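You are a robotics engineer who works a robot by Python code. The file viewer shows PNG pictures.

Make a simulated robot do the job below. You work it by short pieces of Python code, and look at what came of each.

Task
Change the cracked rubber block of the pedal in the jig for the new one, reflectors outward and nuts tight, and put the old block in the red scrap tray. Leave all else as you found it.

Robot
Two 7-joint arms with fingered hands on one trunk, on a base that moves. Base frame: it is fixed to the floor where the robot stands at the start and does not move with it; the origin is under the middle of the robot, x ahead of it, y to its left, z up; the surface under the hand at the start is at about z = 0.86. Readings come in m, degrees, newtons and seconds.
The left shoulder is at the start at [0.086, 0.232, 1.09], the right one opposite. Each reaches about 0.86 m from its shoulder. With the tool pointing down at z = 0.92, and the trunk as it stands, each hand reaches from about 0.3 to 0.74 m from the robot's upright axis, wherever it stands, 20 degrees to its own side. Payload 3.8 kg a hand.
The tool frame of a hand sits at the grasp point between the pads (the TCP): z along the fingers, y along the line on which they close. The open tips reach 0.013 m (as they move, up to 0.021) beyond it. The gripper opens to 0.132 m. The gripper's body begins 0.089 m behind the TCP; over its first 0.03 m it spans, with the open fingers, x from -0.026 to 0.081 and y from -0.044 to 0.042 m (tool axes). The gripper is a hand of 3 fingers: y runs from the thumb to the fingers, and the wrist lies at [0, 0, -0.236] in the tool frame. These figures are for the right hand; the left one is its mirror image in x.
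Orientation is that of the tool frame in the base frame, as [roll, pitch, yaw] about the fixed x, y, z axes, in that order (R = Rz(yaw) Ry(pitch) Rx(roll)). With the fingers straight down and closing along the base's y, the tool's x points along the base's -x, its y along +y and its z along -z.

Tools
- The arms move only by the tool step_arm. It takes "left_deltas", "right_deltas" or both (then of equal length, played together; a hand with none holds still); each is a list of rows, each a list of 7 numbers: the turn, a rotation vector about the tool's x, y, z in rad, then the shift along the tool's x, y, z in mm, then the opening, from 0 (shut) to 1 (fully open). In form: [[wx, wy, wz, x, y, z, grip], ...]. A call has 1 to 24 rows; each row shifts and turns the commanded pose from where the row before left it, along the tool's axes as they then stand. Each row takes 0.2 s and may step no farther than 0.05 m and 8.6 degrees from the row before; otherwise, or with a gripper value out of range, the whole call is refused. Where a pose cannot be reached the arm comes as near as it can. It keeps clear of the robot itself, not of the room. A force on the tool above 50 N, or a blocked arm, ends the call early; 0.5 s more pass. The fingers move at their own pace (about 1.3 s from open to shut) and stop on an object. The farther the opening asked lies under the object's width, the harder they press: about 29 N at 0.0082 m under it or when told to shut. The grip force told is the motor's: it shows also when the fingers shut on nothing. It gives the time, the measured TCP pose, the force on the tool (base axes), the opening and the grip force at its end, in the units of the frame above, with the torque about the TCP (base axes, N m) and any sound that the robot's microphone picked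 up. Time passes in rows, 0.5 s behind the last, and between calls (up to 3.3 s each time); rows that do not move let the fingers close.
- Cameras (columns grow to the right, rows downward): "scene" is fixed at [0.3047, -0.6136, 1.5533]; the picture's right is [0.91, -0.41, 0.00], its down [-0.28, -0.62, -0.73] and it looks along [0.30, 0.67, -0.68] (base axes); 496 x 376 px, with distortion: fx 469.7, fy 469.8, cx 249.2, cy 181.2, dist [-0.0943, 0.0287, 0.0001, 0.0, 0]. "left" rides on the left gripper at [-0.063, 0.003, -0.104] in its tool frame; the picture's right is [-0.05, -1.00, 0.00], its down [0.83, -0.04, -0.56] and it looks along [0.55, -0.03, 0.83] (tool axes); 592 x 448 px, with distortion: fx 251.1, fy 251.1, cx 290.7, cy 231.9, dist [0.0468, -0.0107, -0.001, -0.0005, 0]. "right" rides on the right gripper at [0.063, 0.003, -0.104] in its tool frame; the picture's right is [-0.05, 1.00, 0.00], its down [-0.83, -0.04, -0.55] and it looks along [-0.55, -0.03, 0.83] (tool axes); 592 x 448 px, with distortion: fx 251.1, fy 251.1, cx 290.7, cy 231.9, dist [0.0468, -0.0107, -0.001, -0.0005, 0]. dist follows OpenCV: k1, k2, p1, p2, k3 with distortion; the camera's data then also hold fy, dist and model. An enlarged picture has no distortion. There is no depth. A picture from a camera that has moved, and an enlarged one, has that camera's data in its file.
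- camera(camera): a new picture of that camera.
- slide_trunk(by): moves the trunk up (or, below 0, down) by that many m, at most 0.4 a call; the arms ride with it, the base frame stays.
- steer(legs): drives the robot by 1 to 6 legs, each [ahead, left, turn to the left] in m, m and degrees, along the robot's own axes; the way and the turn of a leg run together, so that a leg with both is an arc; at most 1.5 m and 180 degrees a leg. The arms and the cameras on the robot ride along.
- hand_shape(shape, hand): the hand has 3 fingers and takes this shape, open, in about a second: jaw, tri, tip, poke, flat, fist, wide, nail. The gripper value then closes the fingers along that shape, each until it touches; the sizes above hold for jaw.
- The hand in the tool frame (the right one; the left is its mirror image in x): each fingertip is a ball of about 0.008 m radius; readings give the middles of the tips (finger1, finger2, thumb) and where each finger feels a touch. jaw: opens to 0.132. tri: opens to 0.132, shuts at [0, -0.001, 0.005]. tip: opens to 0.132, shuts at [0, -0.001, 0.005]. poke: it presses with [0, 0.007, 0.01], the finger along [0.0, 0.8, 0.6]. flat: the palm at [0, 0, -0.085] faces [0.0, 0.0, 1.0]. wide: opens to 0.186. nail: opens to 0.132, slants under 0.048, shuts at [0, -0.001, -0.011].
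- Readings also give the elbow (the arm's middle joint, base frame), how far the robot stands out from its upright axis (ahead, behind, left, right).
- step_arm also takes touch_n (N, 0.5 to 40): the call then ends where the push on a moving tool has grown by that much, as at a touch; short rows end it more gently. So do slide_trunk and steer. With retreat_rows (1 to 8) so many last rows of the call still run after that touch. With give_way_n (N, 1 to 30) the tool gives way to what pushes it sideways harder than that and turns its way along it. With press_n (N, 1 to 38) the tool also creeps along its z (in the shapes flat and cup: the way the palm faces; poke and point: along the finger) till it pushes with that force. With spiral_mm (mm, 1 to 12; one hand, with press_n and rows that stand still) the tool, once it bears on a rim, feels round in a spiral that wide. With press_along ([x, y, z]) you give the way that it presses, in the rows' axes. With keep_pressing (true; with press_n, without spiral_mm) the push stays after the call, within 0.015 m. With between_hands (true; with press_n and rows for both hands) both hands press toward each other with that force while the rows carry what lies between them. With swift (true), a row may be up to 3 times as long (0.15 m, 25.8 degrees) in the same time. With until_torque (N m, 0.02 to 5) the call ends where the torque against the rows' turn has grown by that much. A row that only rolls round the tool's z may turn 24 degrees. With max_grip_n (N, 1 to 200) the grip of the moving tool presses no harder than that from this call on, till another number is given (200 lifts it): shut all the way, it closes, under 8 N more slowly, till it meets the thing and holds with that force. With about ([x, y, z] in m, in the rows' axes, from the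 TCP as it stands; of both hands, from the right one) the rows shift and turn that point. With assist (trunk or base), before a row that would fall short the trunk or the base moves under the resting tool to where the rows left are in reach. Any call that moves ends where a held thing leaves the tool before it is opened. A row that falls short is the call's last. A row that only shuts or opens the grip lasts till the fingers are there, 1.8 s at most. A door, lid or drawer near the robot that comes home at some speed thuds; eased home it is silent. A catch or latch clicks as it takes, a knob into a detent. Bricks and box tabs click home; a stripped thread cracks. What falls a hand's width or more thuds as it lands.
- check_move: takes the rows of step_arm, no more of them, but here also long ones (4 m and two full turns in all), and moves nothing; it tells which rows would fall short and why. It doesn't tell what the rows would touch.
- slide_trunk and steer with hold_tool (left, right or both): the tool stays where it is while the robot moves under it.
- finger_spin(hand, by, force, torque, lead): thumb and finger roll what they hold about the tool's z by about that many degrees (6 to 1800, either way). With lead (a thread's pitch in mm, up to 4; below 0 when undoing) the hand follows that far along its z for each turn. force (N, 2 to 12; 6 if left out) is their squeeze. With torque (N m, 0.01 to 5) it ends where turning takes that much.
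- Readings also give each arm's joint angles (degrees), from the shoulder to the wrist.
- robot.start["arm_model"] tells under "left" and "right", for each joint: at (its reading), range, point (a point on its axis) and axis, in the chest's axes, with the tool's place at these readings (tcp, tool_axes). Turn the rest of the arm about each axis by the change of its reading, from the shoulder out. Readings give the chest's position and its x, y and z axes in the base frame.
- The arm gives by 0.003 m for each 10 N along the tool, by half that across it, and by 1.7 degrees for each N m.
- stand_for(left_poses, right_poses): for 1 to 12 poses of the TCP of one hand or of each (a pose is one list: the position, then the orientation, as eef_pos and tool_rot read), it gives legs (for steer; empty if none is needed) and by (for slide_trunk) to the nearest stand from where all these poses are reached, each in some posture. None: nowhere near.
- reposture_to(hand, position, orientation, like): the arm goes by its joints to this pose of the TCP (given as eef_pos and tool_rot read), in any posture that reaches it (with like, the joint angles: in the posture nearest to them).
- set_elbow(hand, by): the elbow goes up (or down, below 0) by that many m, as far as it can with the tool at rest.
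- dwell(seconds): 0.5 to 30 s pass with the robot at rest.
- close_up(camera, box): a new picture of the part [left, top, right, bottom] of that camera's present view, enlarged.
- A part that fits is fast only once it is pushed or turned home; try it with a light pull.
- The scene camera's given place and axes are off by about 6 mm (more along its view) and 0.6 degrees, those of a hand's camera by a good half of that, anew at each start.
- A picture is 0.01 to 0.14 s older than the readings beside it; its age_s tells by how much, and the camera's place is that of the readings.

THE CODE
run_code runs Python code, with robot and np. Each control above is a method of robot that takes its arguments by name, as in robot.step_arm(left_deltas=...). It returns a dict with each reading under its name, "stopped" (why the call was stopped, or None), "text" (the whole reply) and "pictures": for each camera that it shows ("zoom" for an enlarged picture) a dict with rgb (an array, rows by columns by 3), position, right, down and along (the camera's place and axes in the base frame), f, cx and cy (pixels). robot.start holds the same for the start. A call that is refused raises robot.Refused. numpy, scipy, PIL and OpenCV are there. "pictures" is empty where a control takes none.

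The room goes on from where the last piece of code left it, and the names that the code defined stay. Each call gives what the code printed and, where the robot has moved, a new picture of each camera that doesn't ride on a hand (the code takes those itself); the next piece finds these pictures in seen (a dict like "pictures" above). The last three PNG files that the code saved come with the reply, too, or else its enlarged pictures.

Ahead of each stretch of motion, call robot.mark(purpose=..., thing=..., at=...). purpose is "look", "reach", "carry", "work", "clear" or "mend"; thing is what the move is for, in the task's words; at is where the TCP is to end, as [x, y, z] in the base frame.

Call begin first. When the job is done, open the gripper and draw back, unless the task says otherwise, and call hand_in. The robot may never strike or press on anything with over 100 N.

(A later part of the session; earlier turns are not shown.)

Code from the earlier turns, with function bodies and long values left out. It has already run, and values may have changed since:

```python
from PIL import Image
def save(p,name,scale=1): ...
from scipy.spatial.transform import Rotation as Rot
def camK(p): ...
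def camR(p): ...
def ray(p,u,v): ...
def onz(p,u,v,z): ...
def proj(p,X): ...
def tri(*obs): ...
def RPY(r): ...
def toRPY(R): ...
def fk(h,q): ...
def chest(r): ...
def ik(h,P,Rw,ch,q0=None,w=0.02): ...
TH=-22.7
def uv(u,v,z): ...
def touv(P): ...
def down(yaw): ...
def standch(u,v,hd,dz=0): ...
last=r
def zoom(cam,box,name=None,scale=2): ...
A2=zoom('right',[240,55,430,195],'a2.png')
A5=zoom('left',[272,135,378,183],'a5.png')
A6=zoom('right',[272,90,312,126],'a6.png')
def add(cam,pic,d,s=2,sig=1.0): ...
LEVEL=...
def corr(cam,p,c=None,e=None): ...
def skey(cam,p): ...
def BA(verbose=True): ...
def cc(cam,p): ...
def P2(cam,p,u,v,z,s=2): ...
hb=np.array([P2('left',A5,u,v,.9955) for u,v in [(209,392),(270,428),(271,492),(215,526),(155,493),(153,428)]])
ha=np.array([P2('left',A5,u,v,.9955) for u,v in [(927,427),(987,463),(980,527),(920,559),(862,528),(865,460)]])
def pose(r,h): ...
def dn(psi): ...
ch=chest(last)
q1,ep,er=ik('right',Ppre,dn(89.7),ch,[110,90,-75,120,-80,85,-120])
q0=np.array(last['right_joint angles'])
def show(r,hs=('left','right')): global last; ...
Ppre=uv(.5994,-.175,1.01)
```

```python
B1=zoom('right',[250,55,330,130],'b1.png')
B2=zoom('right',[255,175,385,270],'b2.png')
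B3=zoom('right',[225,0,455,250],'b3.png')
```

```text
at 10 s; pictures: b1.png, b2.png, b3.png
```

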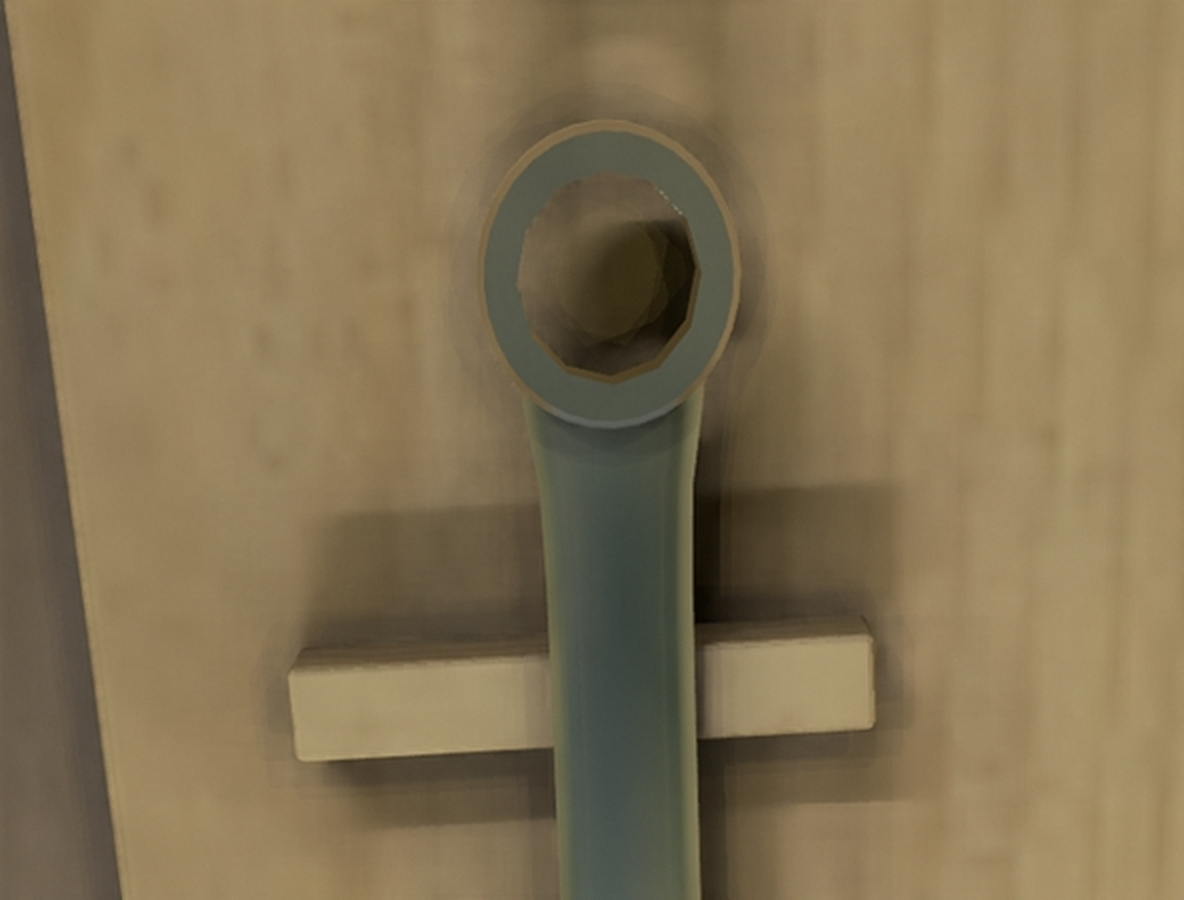

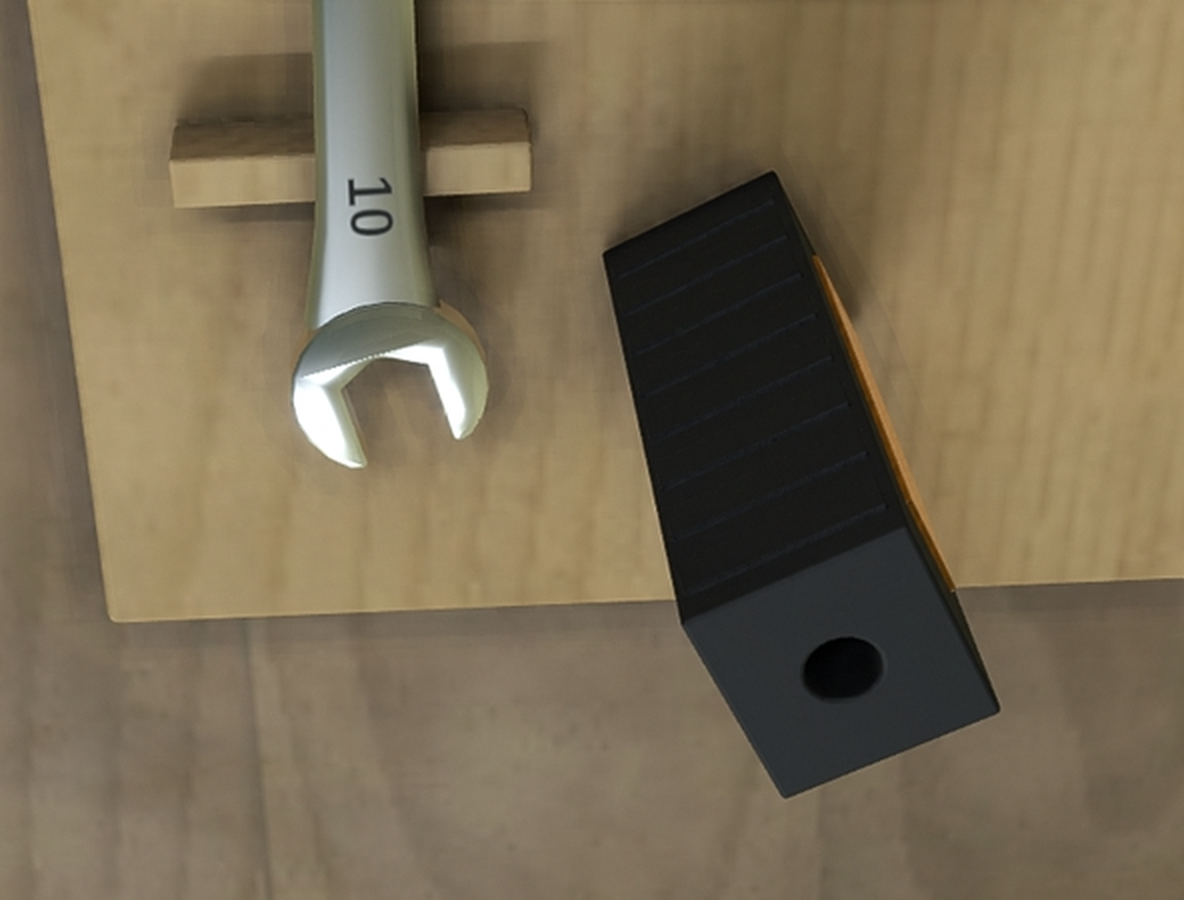

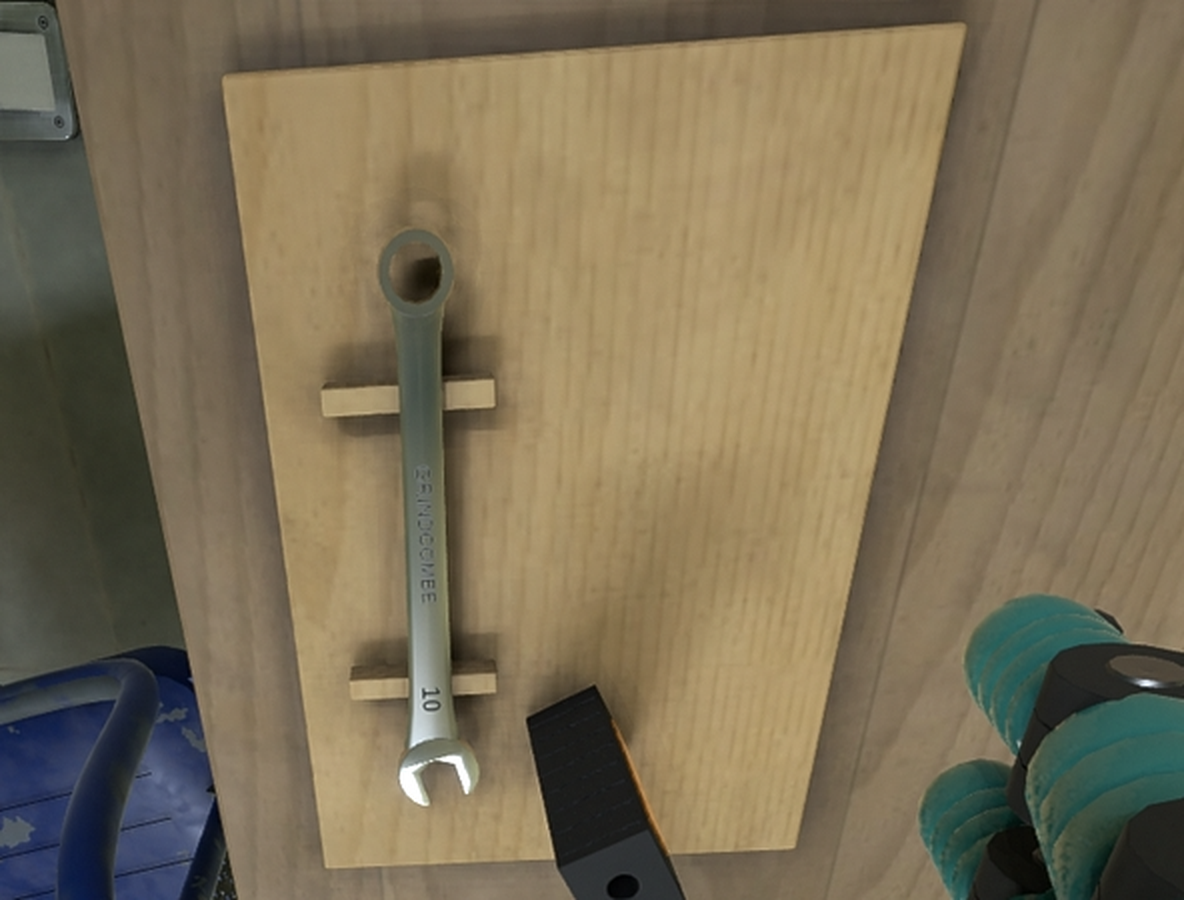

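```python
add('right',B1,dict(ring=(609,276),rLfl=(289,671),rLfr=(297,762),rLbl=(873,634),rLbr=(876,728)),sig=1.5)
add('right',B2,dict(rRfl=(170,161),rRfr=(174,207),rRbl=(531,142),rRbr=(531,191),bFR=(109,622),nFL=(682,624),nBL=(906,526),nBR=(1000,711),nFR=(784,799),nH=(844,668),nbFL=(603,253)))
add('right',B3,dict(bFL=(222,77),bBL=(966,26),bBR=(795,848),bFR=(326,868)))
add('right',B2,dict(rootF=(343,389),rootB=(428,365)));add('right',A6,dict(rootF=(481,344),rootB=(550,561)),sig=1.5)
LEVEL.append(['rootF','rootB'])
BA()
from scipy.spatial.transform import Slerp
def rows_to(P0,R0,wps,g0,step=0.03,ang=7.5,ease=True):
    """wps: list of (P,R,grip); returns rows through the waypoints"""
    Ps=[np.array(P0)]+[np.array(w[0]) for w in wps];Rs=[R0]+[w[1] for w in wps];gs=[g0]+[w[2] for w in wps]
    out=[];Pc,Rc=Ps[0],Rs[0]
    for i in range(len(wps)):
        st=wps[i][3] if len(wps[i])>3 else step
        d=np.linalg.norm(Ps[i+1]-Ps[i]);rv=Rot.from_matrix(Rs[i].T@Rs[i+1]).as_rotvec()
        n=max(1,int(np.ceil(d/st-1e-6)),int(np.ceil(np.degrees(np.linalg.norm(rv))/ang-1e-6)))
        for k in range(1,n+1):
            s=k/n;P=Ps[i]+(Ps[i+1]-Ps[i])*s;R=Rs[i]@Rot.from_rotvec(rv*s).as_matrix()
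            out.append([float(x) for x in np.r_[Rot.from_matrix(Rc.T@R).as_rotvec(),Rc.T@(P-Pc)*1000,gs[i]+(gs[i+1]-gs[i])*s]]);Pc,Rc=P,R
    return out
GRIP={'left':1.0,'right':1.0}
def plan(h,wps,**k):
    P,R=pose(last,h);return rows_to(P,R,wps,GRIP[h],**k)
def run(left=None,right=None,**k):
    if left is not None and right is not None:
        n=max(len(left),len(right))
        left=left+[[0]*6+[left[-1][6]]]*(n-len(left));right=right+[[0]*6+[right[-1][6]]]*(n-len(right))
    a={}
    if left is not None: a['left_deltas']=left;GRIP['left']=left[-1][6]
    if right is not None: a['right_deltas']=right;GRIP['right']=right[-1][6]
    r=robot.step_arm(**a,**k);show(r,[h for h in ('left','right') if h+'_deltas' in a]);return r
def mm(u,v,z): return uv(u/1000,v/1000,z/1000)
def snap(cam,name=None,scale=2):
    p=robot.camera(camera=cam)['pictures'][cam]
    if name: save(p,name,scale)
    return p
```

```text
rms 0.44 []
left [-0.7  5.2  5.2] [-0.34  0.09 -0.03] +- [1.5 1.9 2.3] [0.17 0.15 0.15]
right [-3.2  1.9  0.4] [-0.08 -0.26 -0.1 ] +- [0.7 1.4 1.8] [0.11 0.13 0.14]
scene [-2.5  0.6 -9.4] [ 0.7  -0.09  0.44] +- [3.1 3.6 2.3] [0.23 0.22 0.18]
bBL [709.3 -89.6 869.9] [0.6 0.6 2.4]
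bBR [ 708.5 -289.2  869.9] [0.6 0.7 2.4]
bFL [559.6 -89.2 869.9] [0.5 0.5 2.4]
bFR [ 559.1 -288.7  870. ] [0.5 0.5 2.4]
crack [656.2 121.7 922.3] [2.1 2.2 3.6]
dome [ 655.8  164.4 1001. ] [1.2 1.2 2.4]
lowBR [669.3 120.7 915.3] [1.1 1.  2.5]
nBL [ 642.1 -228.5  945.6] [0.4 0.4 2.3]
nBR [ 652.5 -249.6  945.6] [0.4 0.5 2.3]
nFL [ 622.9 -238.1  945.6] [0.4 0.4 2.3]
nFR [ 633.1 -259.   945.7] [0.4 0.4 2.3]
nH [ 637.7 -244.   945.6] [0.4 0.4 2.3]
nbFL [ 623.  -238.2  870.2] [0.4 0.4 2.4]
nbFR [ 633.3 -259.   870.1] [0.5 0.5 2.4]
pBL [670.7 208.6 992.3] [1.3 1.3 2.3]
pBR [670.8 120.2 992.2] [1.1 1.  2.3]
pFL [640.7 208.6 992.3] [1.3 1.3 2.3]
pFR [640.9 120.1 992.3] [1.1 1.  2.3]
rLbl [ 614.2 -147.2  879.9] [0.4 0.4 2.4]
rLbr [ 614.2 -152.8  879.9] [0.4 0.4 2.4]
rLfl [ 574.4 -147.1  880. ] [0.4 0.4 2.4]
rLfr [ 574.3 -152.8  879.9] [0.4 0.4 2.4]
rRbl [ 614.  -219.6  880. ] [0.4 0.4 2.4]
rRbr [ 613.9 -225.1  880. ] [0.4 0.4 2.4]
rRfl [ 574.2 -219.5  880. ] [0.4 0.4 2.4]
rRfr [ 574.  -225.   879.8] [0.4 0.4 2.4]
ring [ 597.5 -125.   885.4] [0.4 0.4 2.4]
rootB [ 601.7 -244.2  884.7] [0.4 0.4 2.4]
rootF [ 591.9 -246.9  884.6] [0.4 0.4 2.4]
sA [ 655.6  133.2 1001.8] [1.1 1.1 2.3]
sB [ 655.6  195.7 1001.7] [1.3 1.3 2.3]
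at 10 s; pictures: none, as the robot has not moved
```

```python
robot.mark(purpose='reach',thing='spanner',at=list(mm(597.2,-175,889)))
rr=plan('right',[(mm(597.2,-175,910),dn(89.7),0.16)],step=0.012)
ll=plan('left',[(mm(655,310,1070),dn(-90),1.0)])
print(len(rr),len(ll))
print(robot.check_move(left_deltas=ll)['text'])
r=run(left=ll,right=rr)
print(r['right_fingertips'])
R3=snap('right','r.png');L3=snap('left','l.png')
```

```text
9 13
every row is in reach
left fingertips at the last pose, as now bent (base frame): [[0.659, 0.073, 1.065], [0.65, 0.051, 1.065], [0.792, 0.005, 1.066]]
t 13.5 stopped: None
left [ 654.6  309.3 1069.6] psi -89.8 tiltuv [-0.2  0.1] F [-0.6  0.4 -0.1] M [0.02 0.01 0.  ] w 0.1319 gf 0.0 q [146  74 -92 100 -60  98  57]
right [ 596.6 -176.8  911.9] psi 89.7 tiltuv [ 0.1 -0.2] F [-0.2  0.6  0.4] M [-0.02  0.01  0.01] w 0.022 gf 0.1 q [ 112   94  -76  124  -76   86 -125]
  > left joints allow a turn about the tool's z of: [230.0, -120.0]
  > right joints allow a turn about the tool's z of: [290.0, -40.0]
[[0.0123, 0.0179, 0.0048], [-0.0115, 0.0178, 0.0044], [-0.0004, -0.0203, 0.004]]
at 13 s; pictures: scene, r.png, l.png
```

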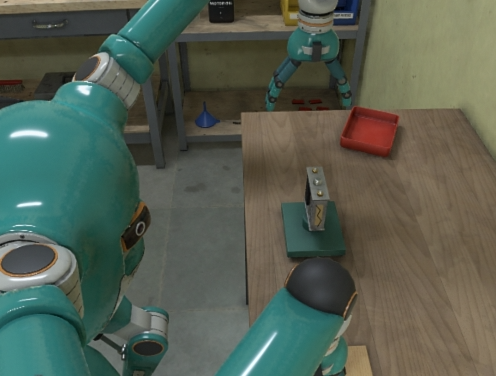

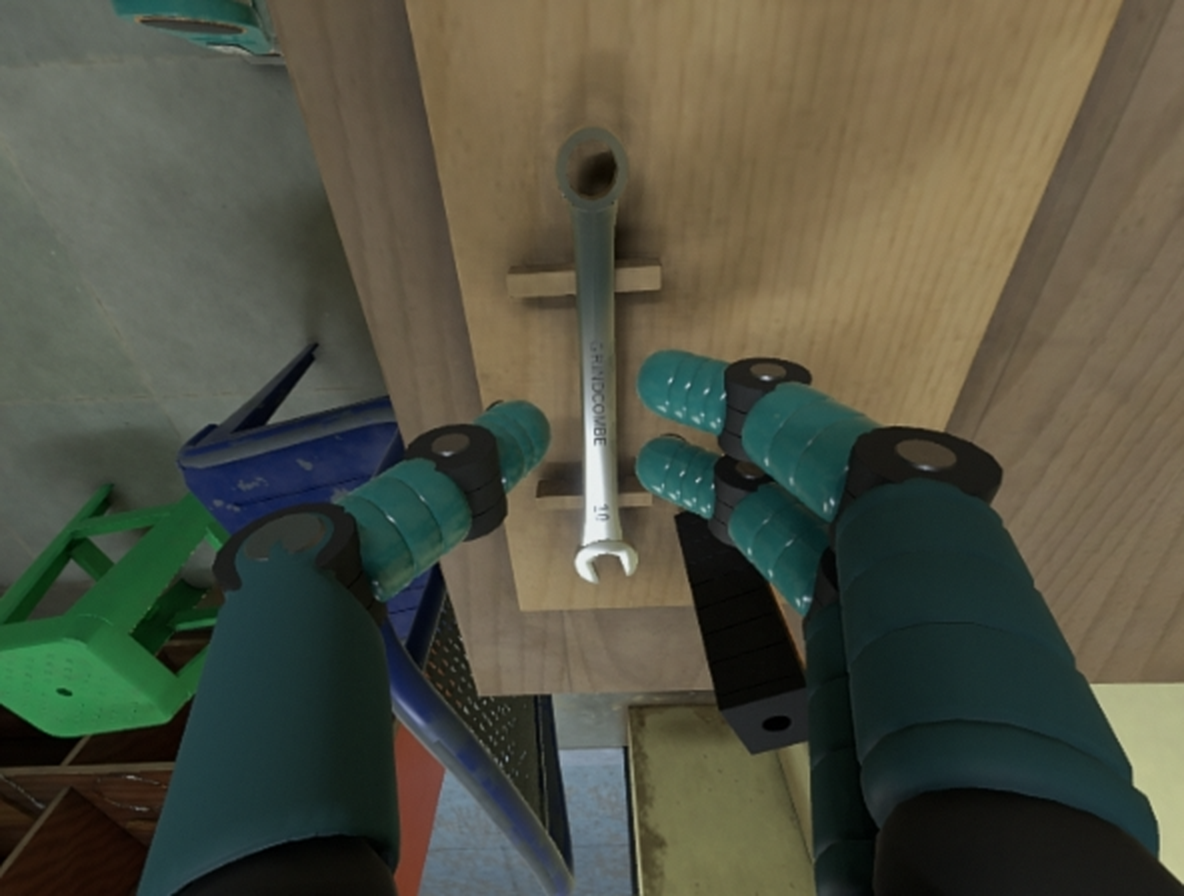

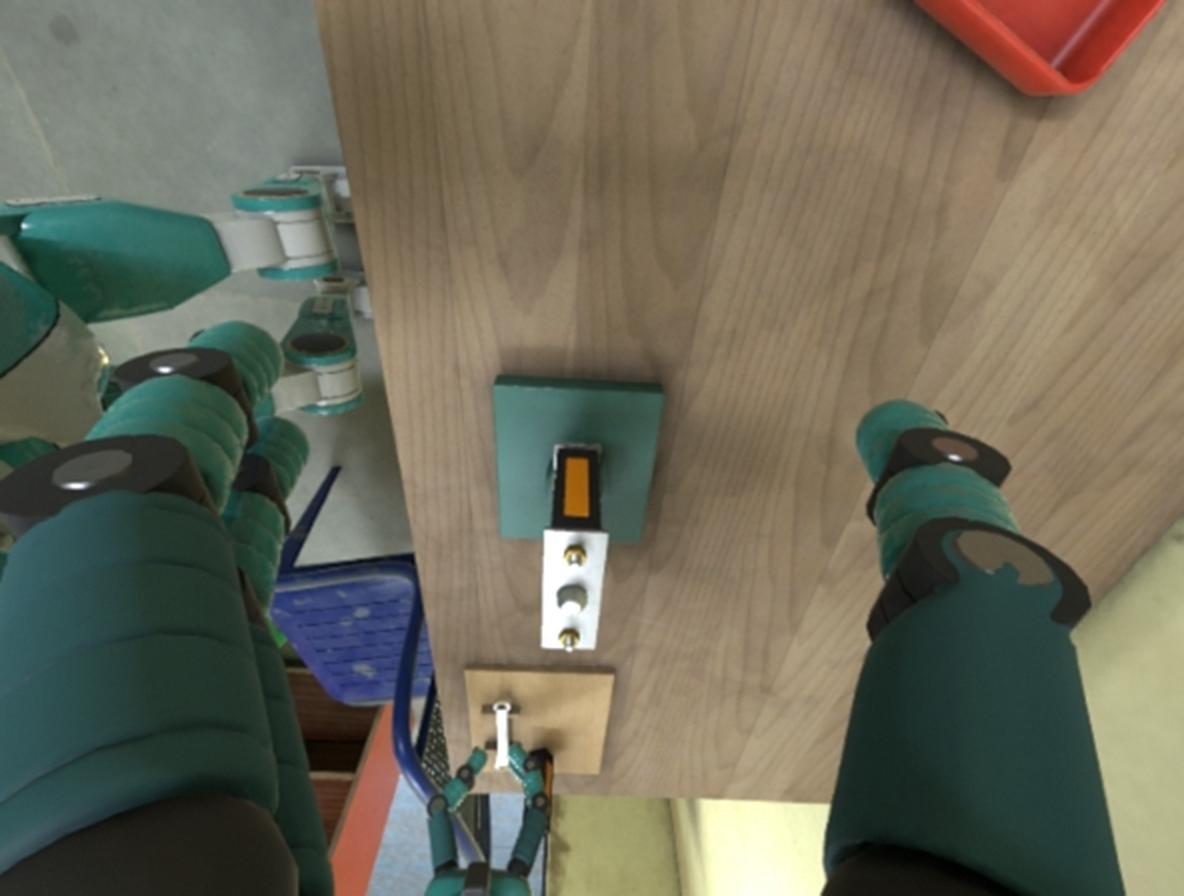

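```python
C1=zoom('left',[250,215,325,335],'c1.png')
C2=zoom('right',[245,55,345,160],'c2.png')
C3=zoom('left',[222,325,318,405],'c3.png')
```

```text
at 13 s; pictures: c1.png, c2.png, c3.png
```

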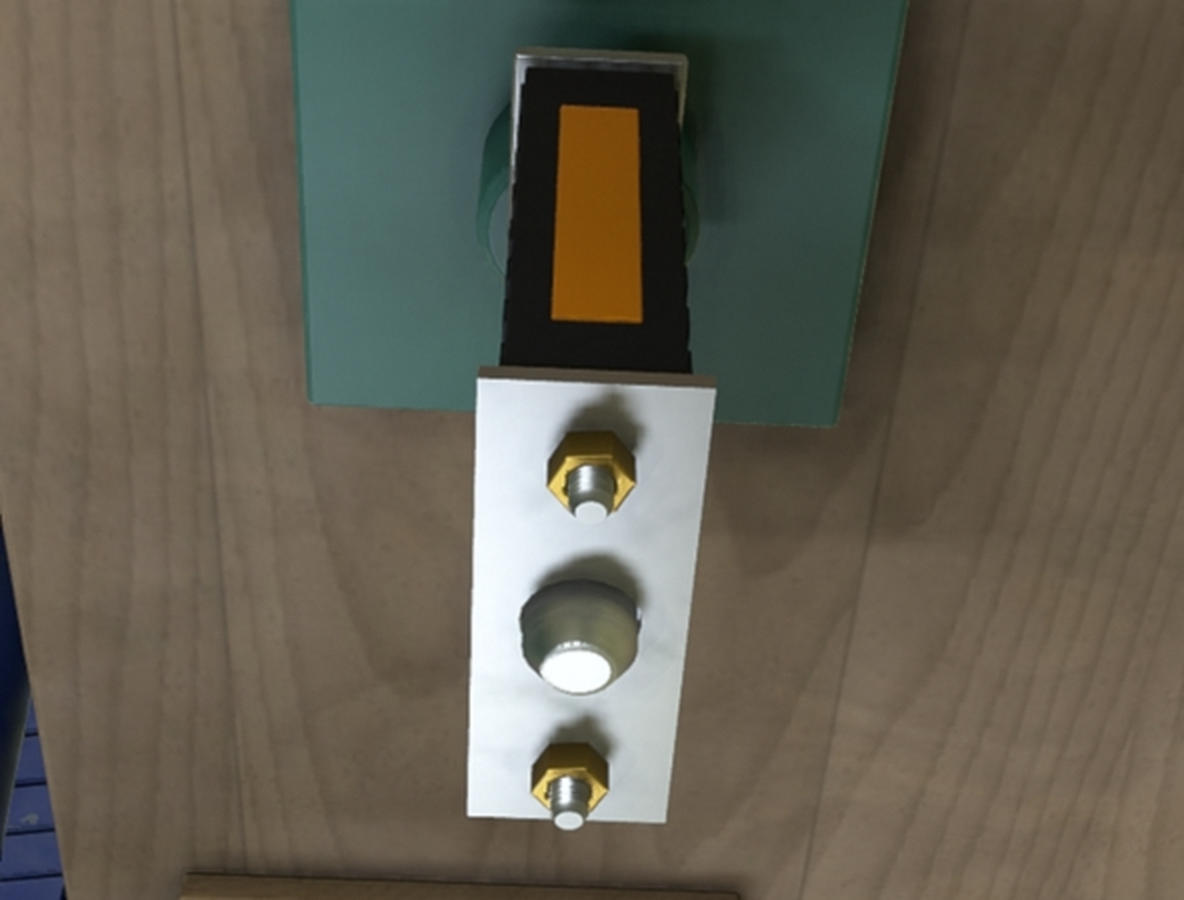

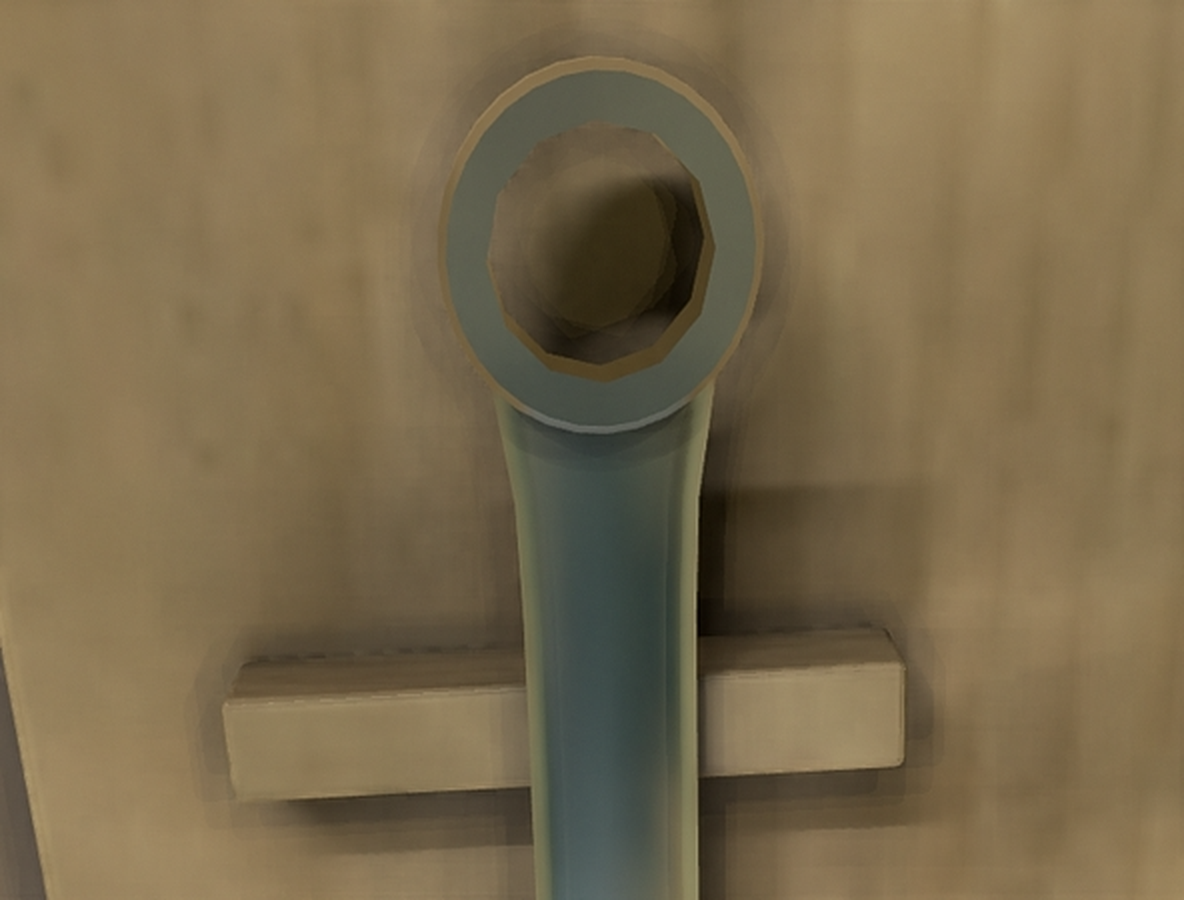

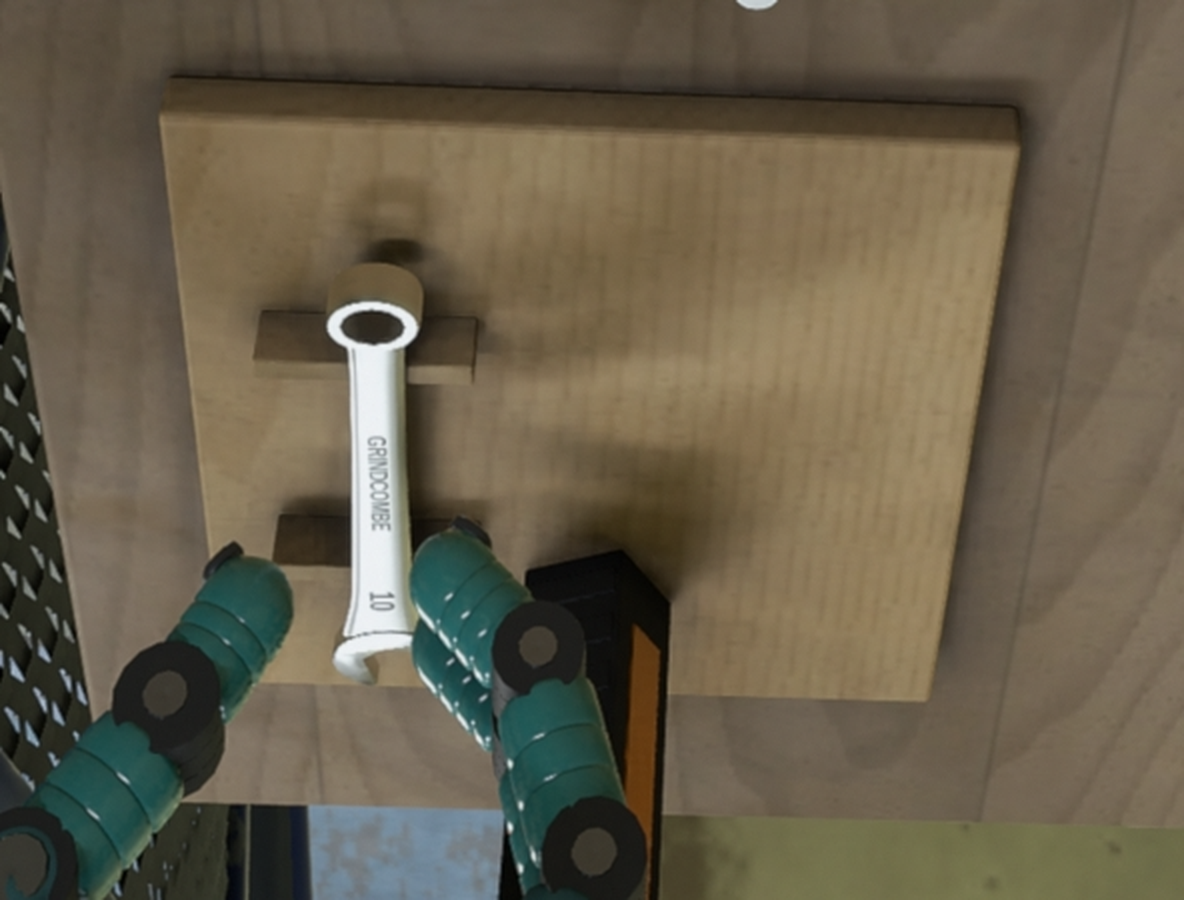

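```python
add('left',C1,dict(pFL=(478,378),pBL=(716,388),pBR=(666,823),pFR=(468,817),sB=(590,511),sA=(569,821),dome=(575,673)))
add('right',C2,dict(ring=(601,252),rLfl=(222,703),rLfr=(233,801),rLbl=(905,660),rLbr=(904,766)),sig=1.5)
add('left',C3,dict(bFL=(159,119),bBL=(1020,149),bBR=(929,702),ring=(373,326),rLfl=(253,361),rLbl=(473,368)))
BA(['bFL','ring','sA','sB','pFL','rLfl'])
from PIL import ImageDraw
def tips(r,h):
    P,R=pose(r,h);return [P+R@np.array(t) for t in r[h+'_fingertips']]
def overlay(cam,p,pts=(),balls=(),lines=(),name='o.png',s=2,rad=0.008,col=(255,0,0)):
    q=cc(cam,p);im=Image.fromarray(p['rgb']).resize((p['rgb'].shape[1]*s,p['rgb'].shape[0]*s),Image.LANCZOS);d=ImageDraw.Draw(im)
    T=lambda X:(proj(q,X)+.5)*s-.5
    for X in pts:
        u,v=T(X)[0];d.line([u-6,v,u+6,v],fill=col);d.line([u,v-6,u,v+6],fill=col)
    for X in balls:
        w=X-q['position'];w/=np.linalg.norm(w);a=np.cross(w,[1,0.3,0]);a/=np.linalg.norm(a);b=np.cross(w,a)
        t=np.linspace(0,2*np.pi,40)[:,None];d.line([tuple(x) for x in T(X+rad*(np.cos(t)*a+np.sin(t)*b))],fill=(255,255,0))
    for ln in lines: d.line([tuple(x) for x in T(np.array(ln))],fill=col)
    im.save(name)
C4=zoom('right',[225,160,385,280])
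tp=tips(last,'right')
overlay('right',C4,pts=tp,balls=tp,name='o1.png');overlay('left',C3,pts=tp,balls=tp,name='o2.png')
```

```text
rms 0.46 []
left [-0.   3.   5.5] [-0.39  0.12  0.16] +- [0.5 1.3 1.9] [0.07 0.07 0.07]
right [-2.8  2.7  0.6] [-0.02 -0.36  0.04] +- [0.5 1.3 1.8] [0.1  0.1  0.09]
scene [-2.2 -1.  -8.8] [0.62 0.02 0.66] +- [3.  3.4 1.9] [0.22 0.2  0.13]
bFL [560.3 -89.1 870.6] [0.3 0.3 2.2]
pFL [642.8 207.8 992.8] [0.4 0.4 2.2]
rLfl [ 574.9 -147.   880.6] [0.3 0.3 2.2]
ring [ 598. -125.  886.] [0.3 0.3 2.2]
sA [ 657.3  132.8 1002.3] [0.3 0.4 2.2]
sB [ 657.6  194.9 1002.3] [0.4 0.4 2.2]
at 13 s; pictures: o1.png, o2.png
```

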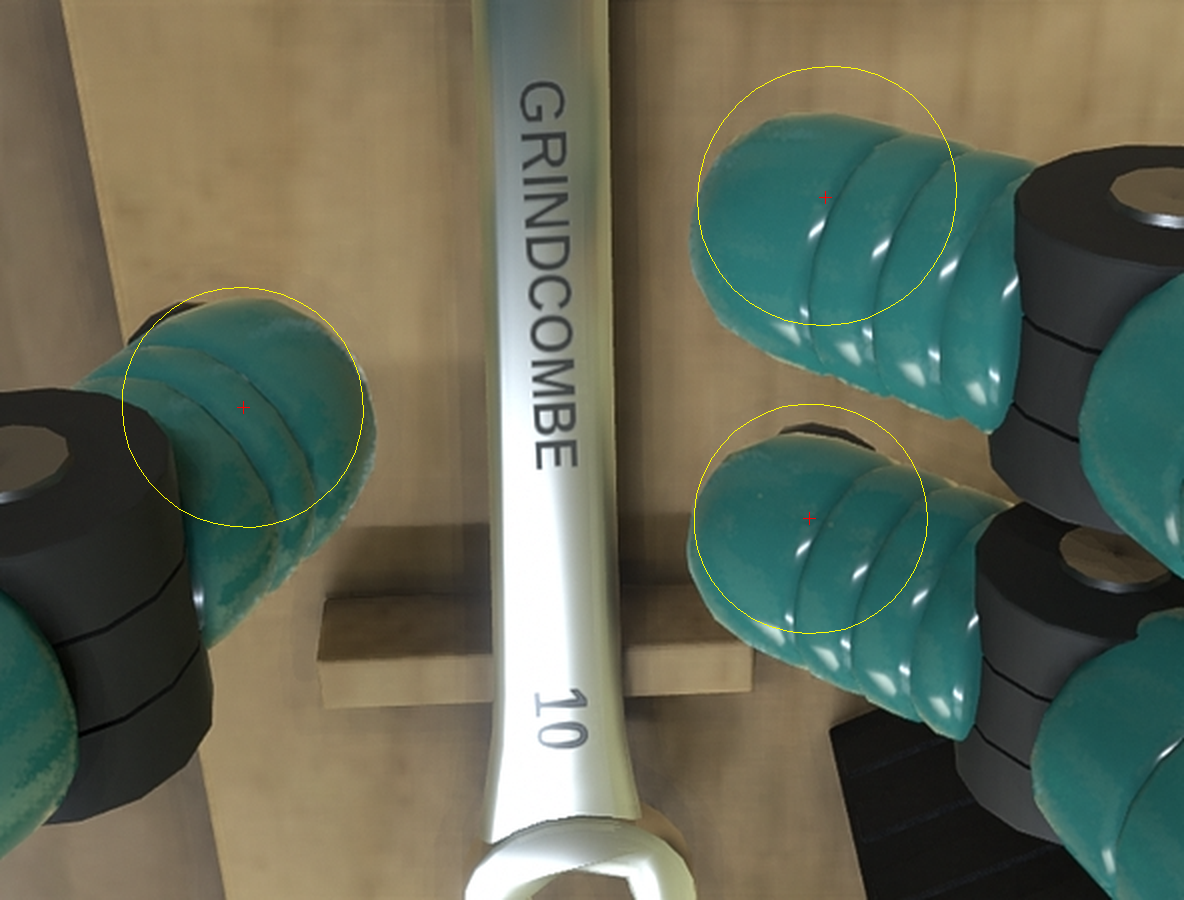

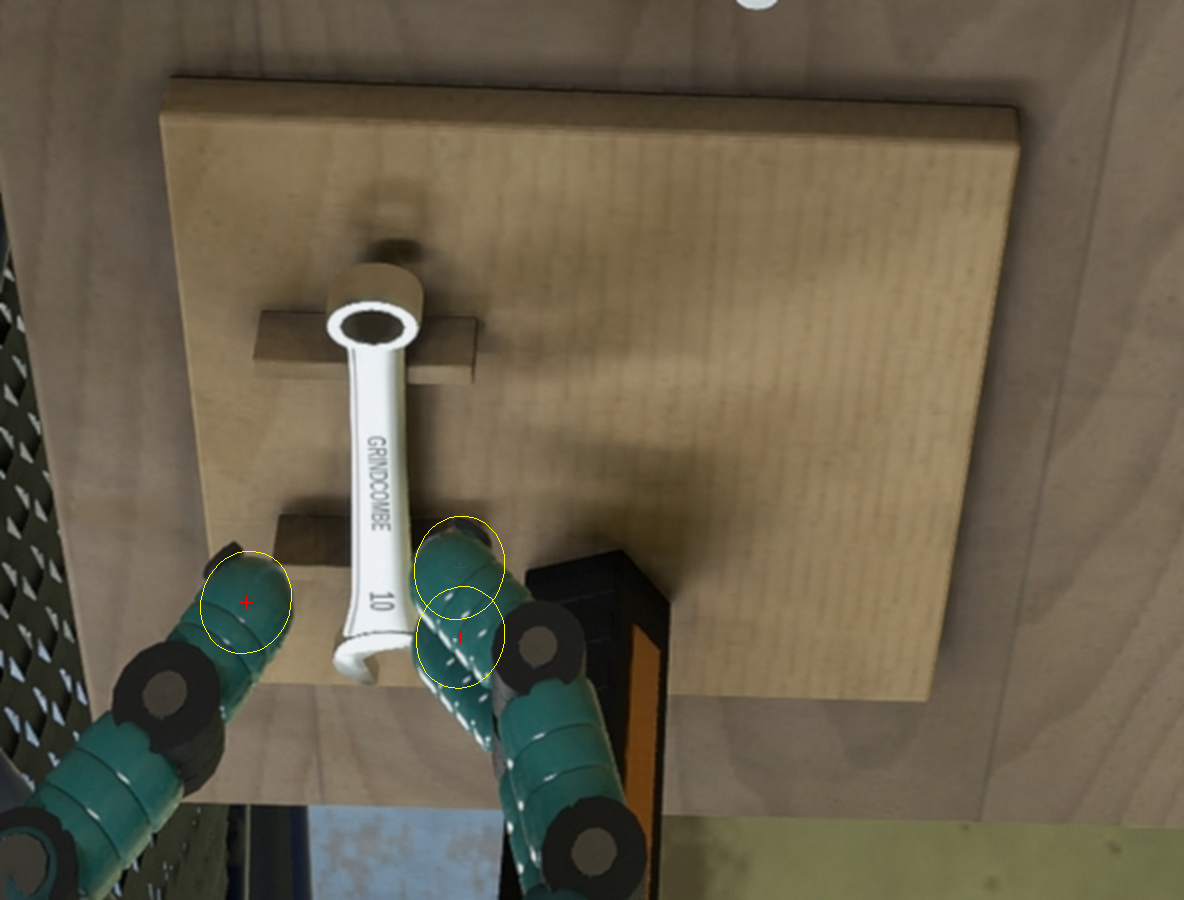

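```python
r=run(right=plan('right',[(mm(598.4,-175,885.5),dn(89.7),0.16)],step=0.007),touch_n=4)
if not r['stopped']:
    r=run(right=[[0,0,0,0,0,0,0.0]])
    print(r['right_fingertips'])
GSP=pose(last,'right')
R4=snap('right','r.png');D1=zoom('left',[222,325,318,405],'d1.png')
```

```text
t 15.0 stopped: None
right [ 598.4 -174.6  882.7] psi 89.7 tiltuv [ 0.1 -0.2] F [ 0.1  0.7 -0.7] M [0.03 0.02 0.03] w 0.0221 gf 0.1 q [ 109   93  -77  125  -80   83 -124]
  > right joints allow a turn about the tool's z of: [290.0, -40.0]
t 16.5 stopped: None
right [ 598.4 -174.6  882.7] psi 89.7 tiltuv [ 0.1 -0.2] F [ 0.2 -0.1 -0.5] M [-0.01  0.06  0.02] w 0.0037 gf 0.1 q [ 109   93  -77  125  -80   83 -124]
  > left_mean force: [-0.05, 0.04, -0.27]
  > right_mean force: [-0.06, 0.18, 0.36]
  > right joints allow a turn about the tool's z of: [290.0, -40.0]
[[0.0123, 0.0028, 0.0021], [-0.0117, 0.0028, 0.0024], [0.0004, -0.0007, -0.0013]]
at 16 s; pictures: scene, r.png, d1.png
```

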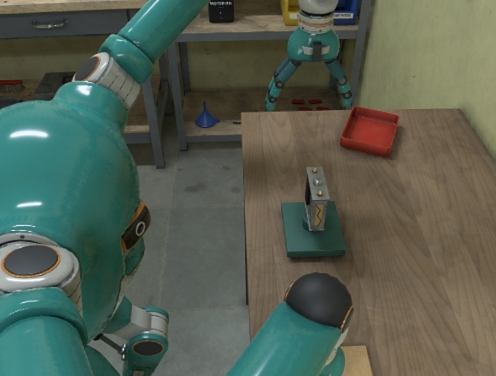

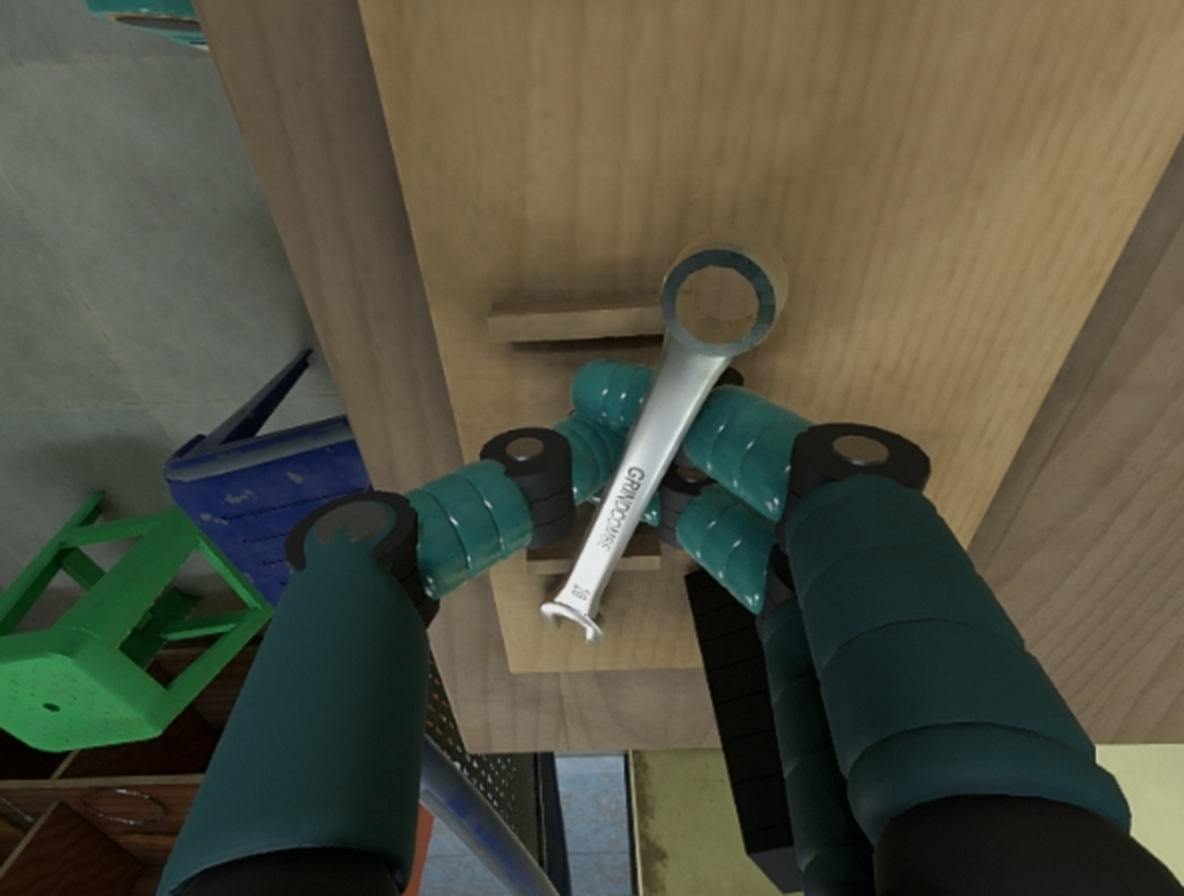

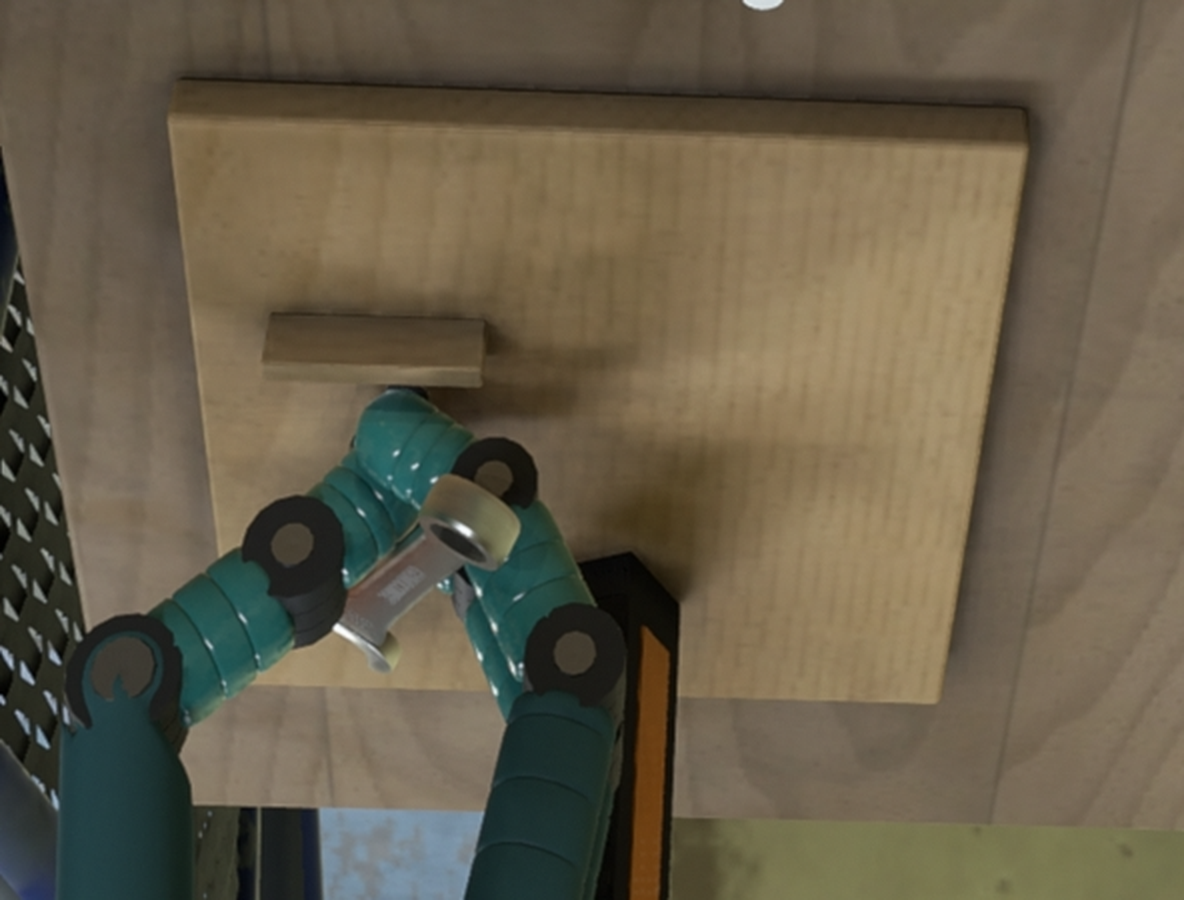

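```python
rc=robot.camera(camera='right');print(rc.keys());print(rc['text'])
print(touv(R3['position']),touv(C2['position']),touv(R4['position']))
D2=zoom('right',[230,110,410,335],'d2.png')
D3=zoom('right',[255,280,325,335],'d3.png')
X,e=tri((cc('right',R4),719/2,303/2),(cc('left',D1),460/2,541/2));print('ring',touv(X)*1000,e)
X,e=tri((cc('right',R4),589/2,640/2),(cc('left',D1),380/2,668/2));print('tipB',touv(X)*1000,e)
```

```text
dict_keys(['stopped', 'text', 'taken', 'pictures'])
taken
[ 0.5997 -0.113   1.0152] [ 0.5997 -0.113   1.0152] [ 0.6001 -0.1117  0.9884]
ring [ 615.7038 -137.2357  914.3701] [0.05, 0.05]
tipB [ 590.9619 -271.4194  871.9024] [1.06, 1.06]
at 16 s; pictures: d2.png, d3.png
```

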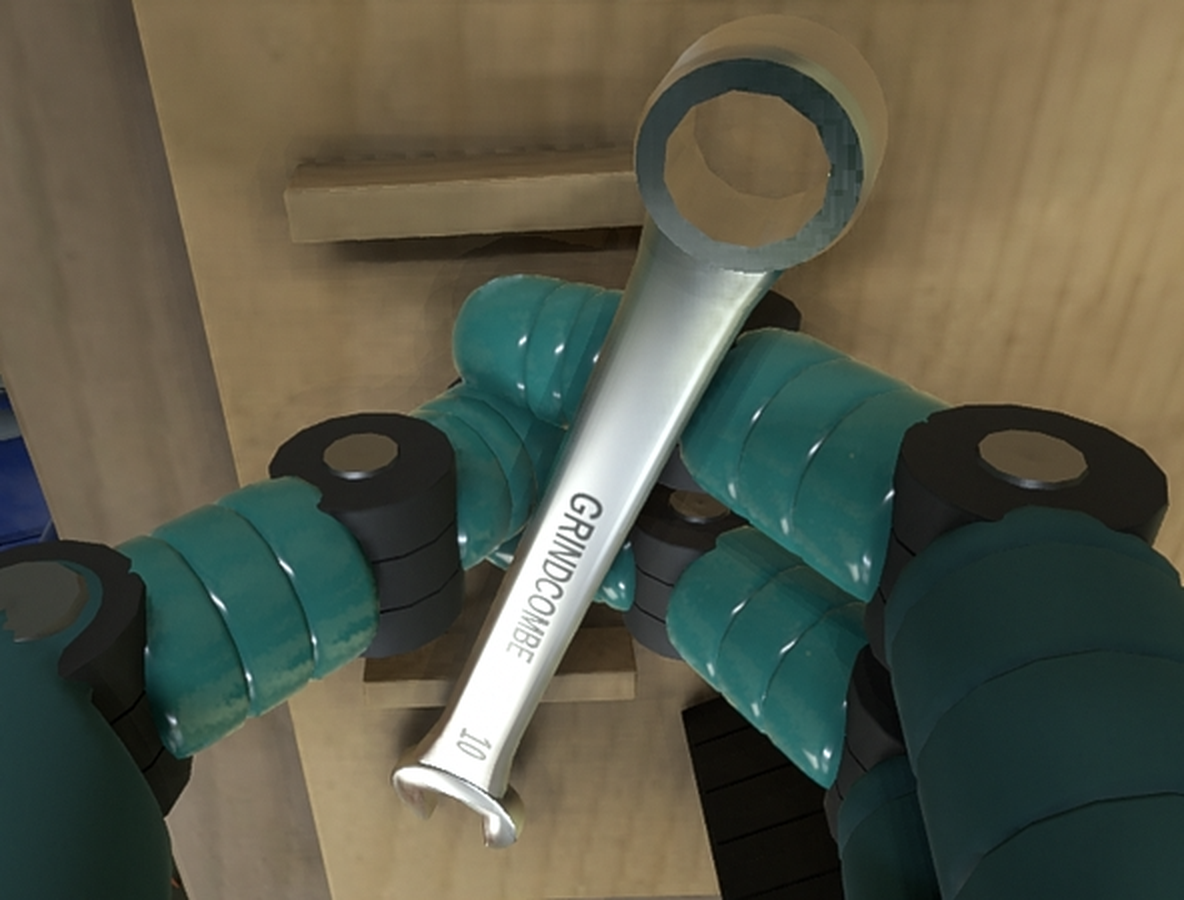

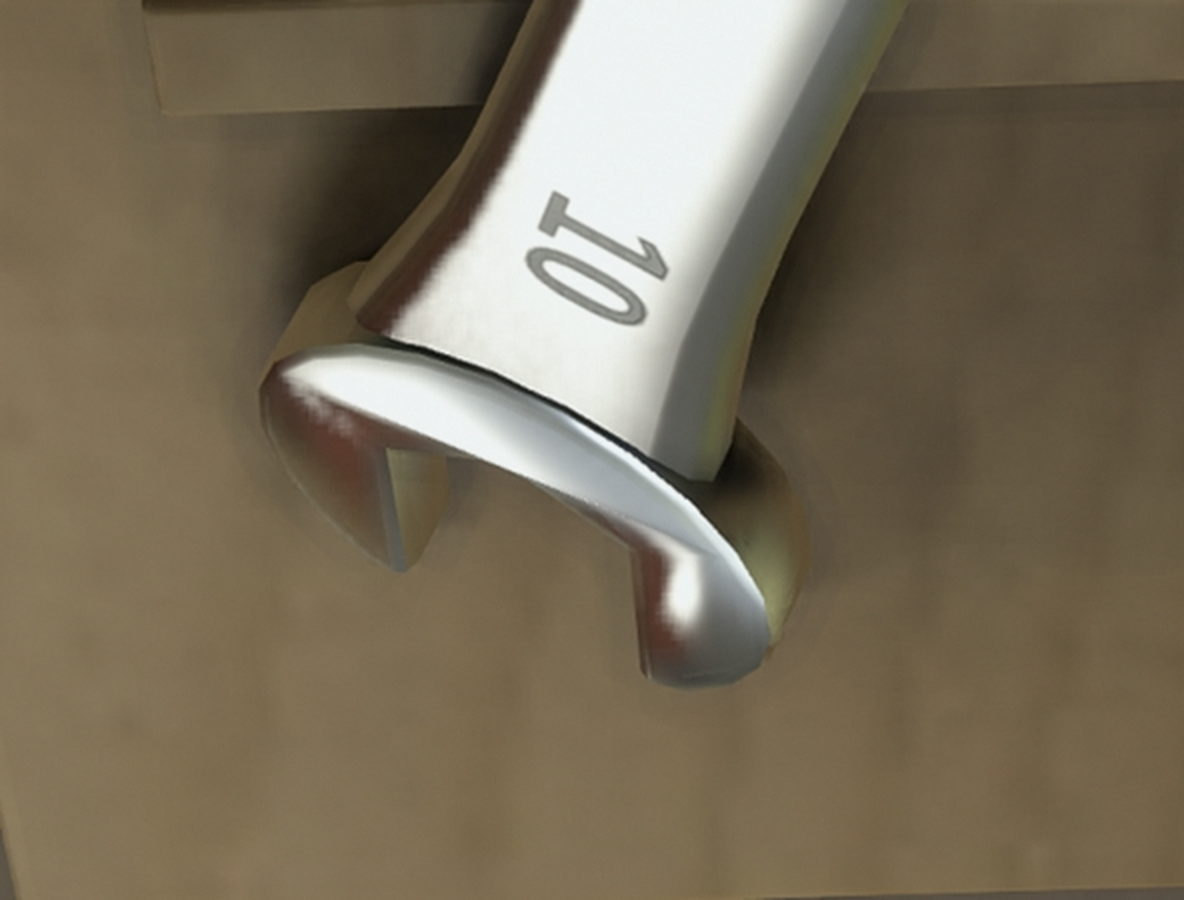

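```python
robot.mark(purpose='mend',thing='spanner',at=list(mm(593,-174.6,882.7)))
r=run(right=[[0,0,0,0,-0.75,0,g] for g in (0.025,0.05,0.075,0.1,0.125,0.15,0.175)])
print(r['right_fingertips'])
R5=snap('right','r.png');D4=zoom('left',[222,325,318,405],'d1.png')
```

```text
t 18.8 stopped: None
right [ 593.9 -175.2  883.9] psi 89.7 tiltuv [ 0.1 -0.2] F [ 0.3 -0.4  0.6] M [0.   0.02 0.04] w 0.0227 gf 0.1 q [ 108   94  -77  126  -80   83 -124]
  > right joints allow a turn about the tool's z of: [290.0, -40.0]
[[0.0119, 0.0186, 0.0044], [-0.0127, 0.0191, 0.0057], [0.0006, -0.0198, 0.0039]]
at 19 s; pictures: scene, r.png, d1.png
```

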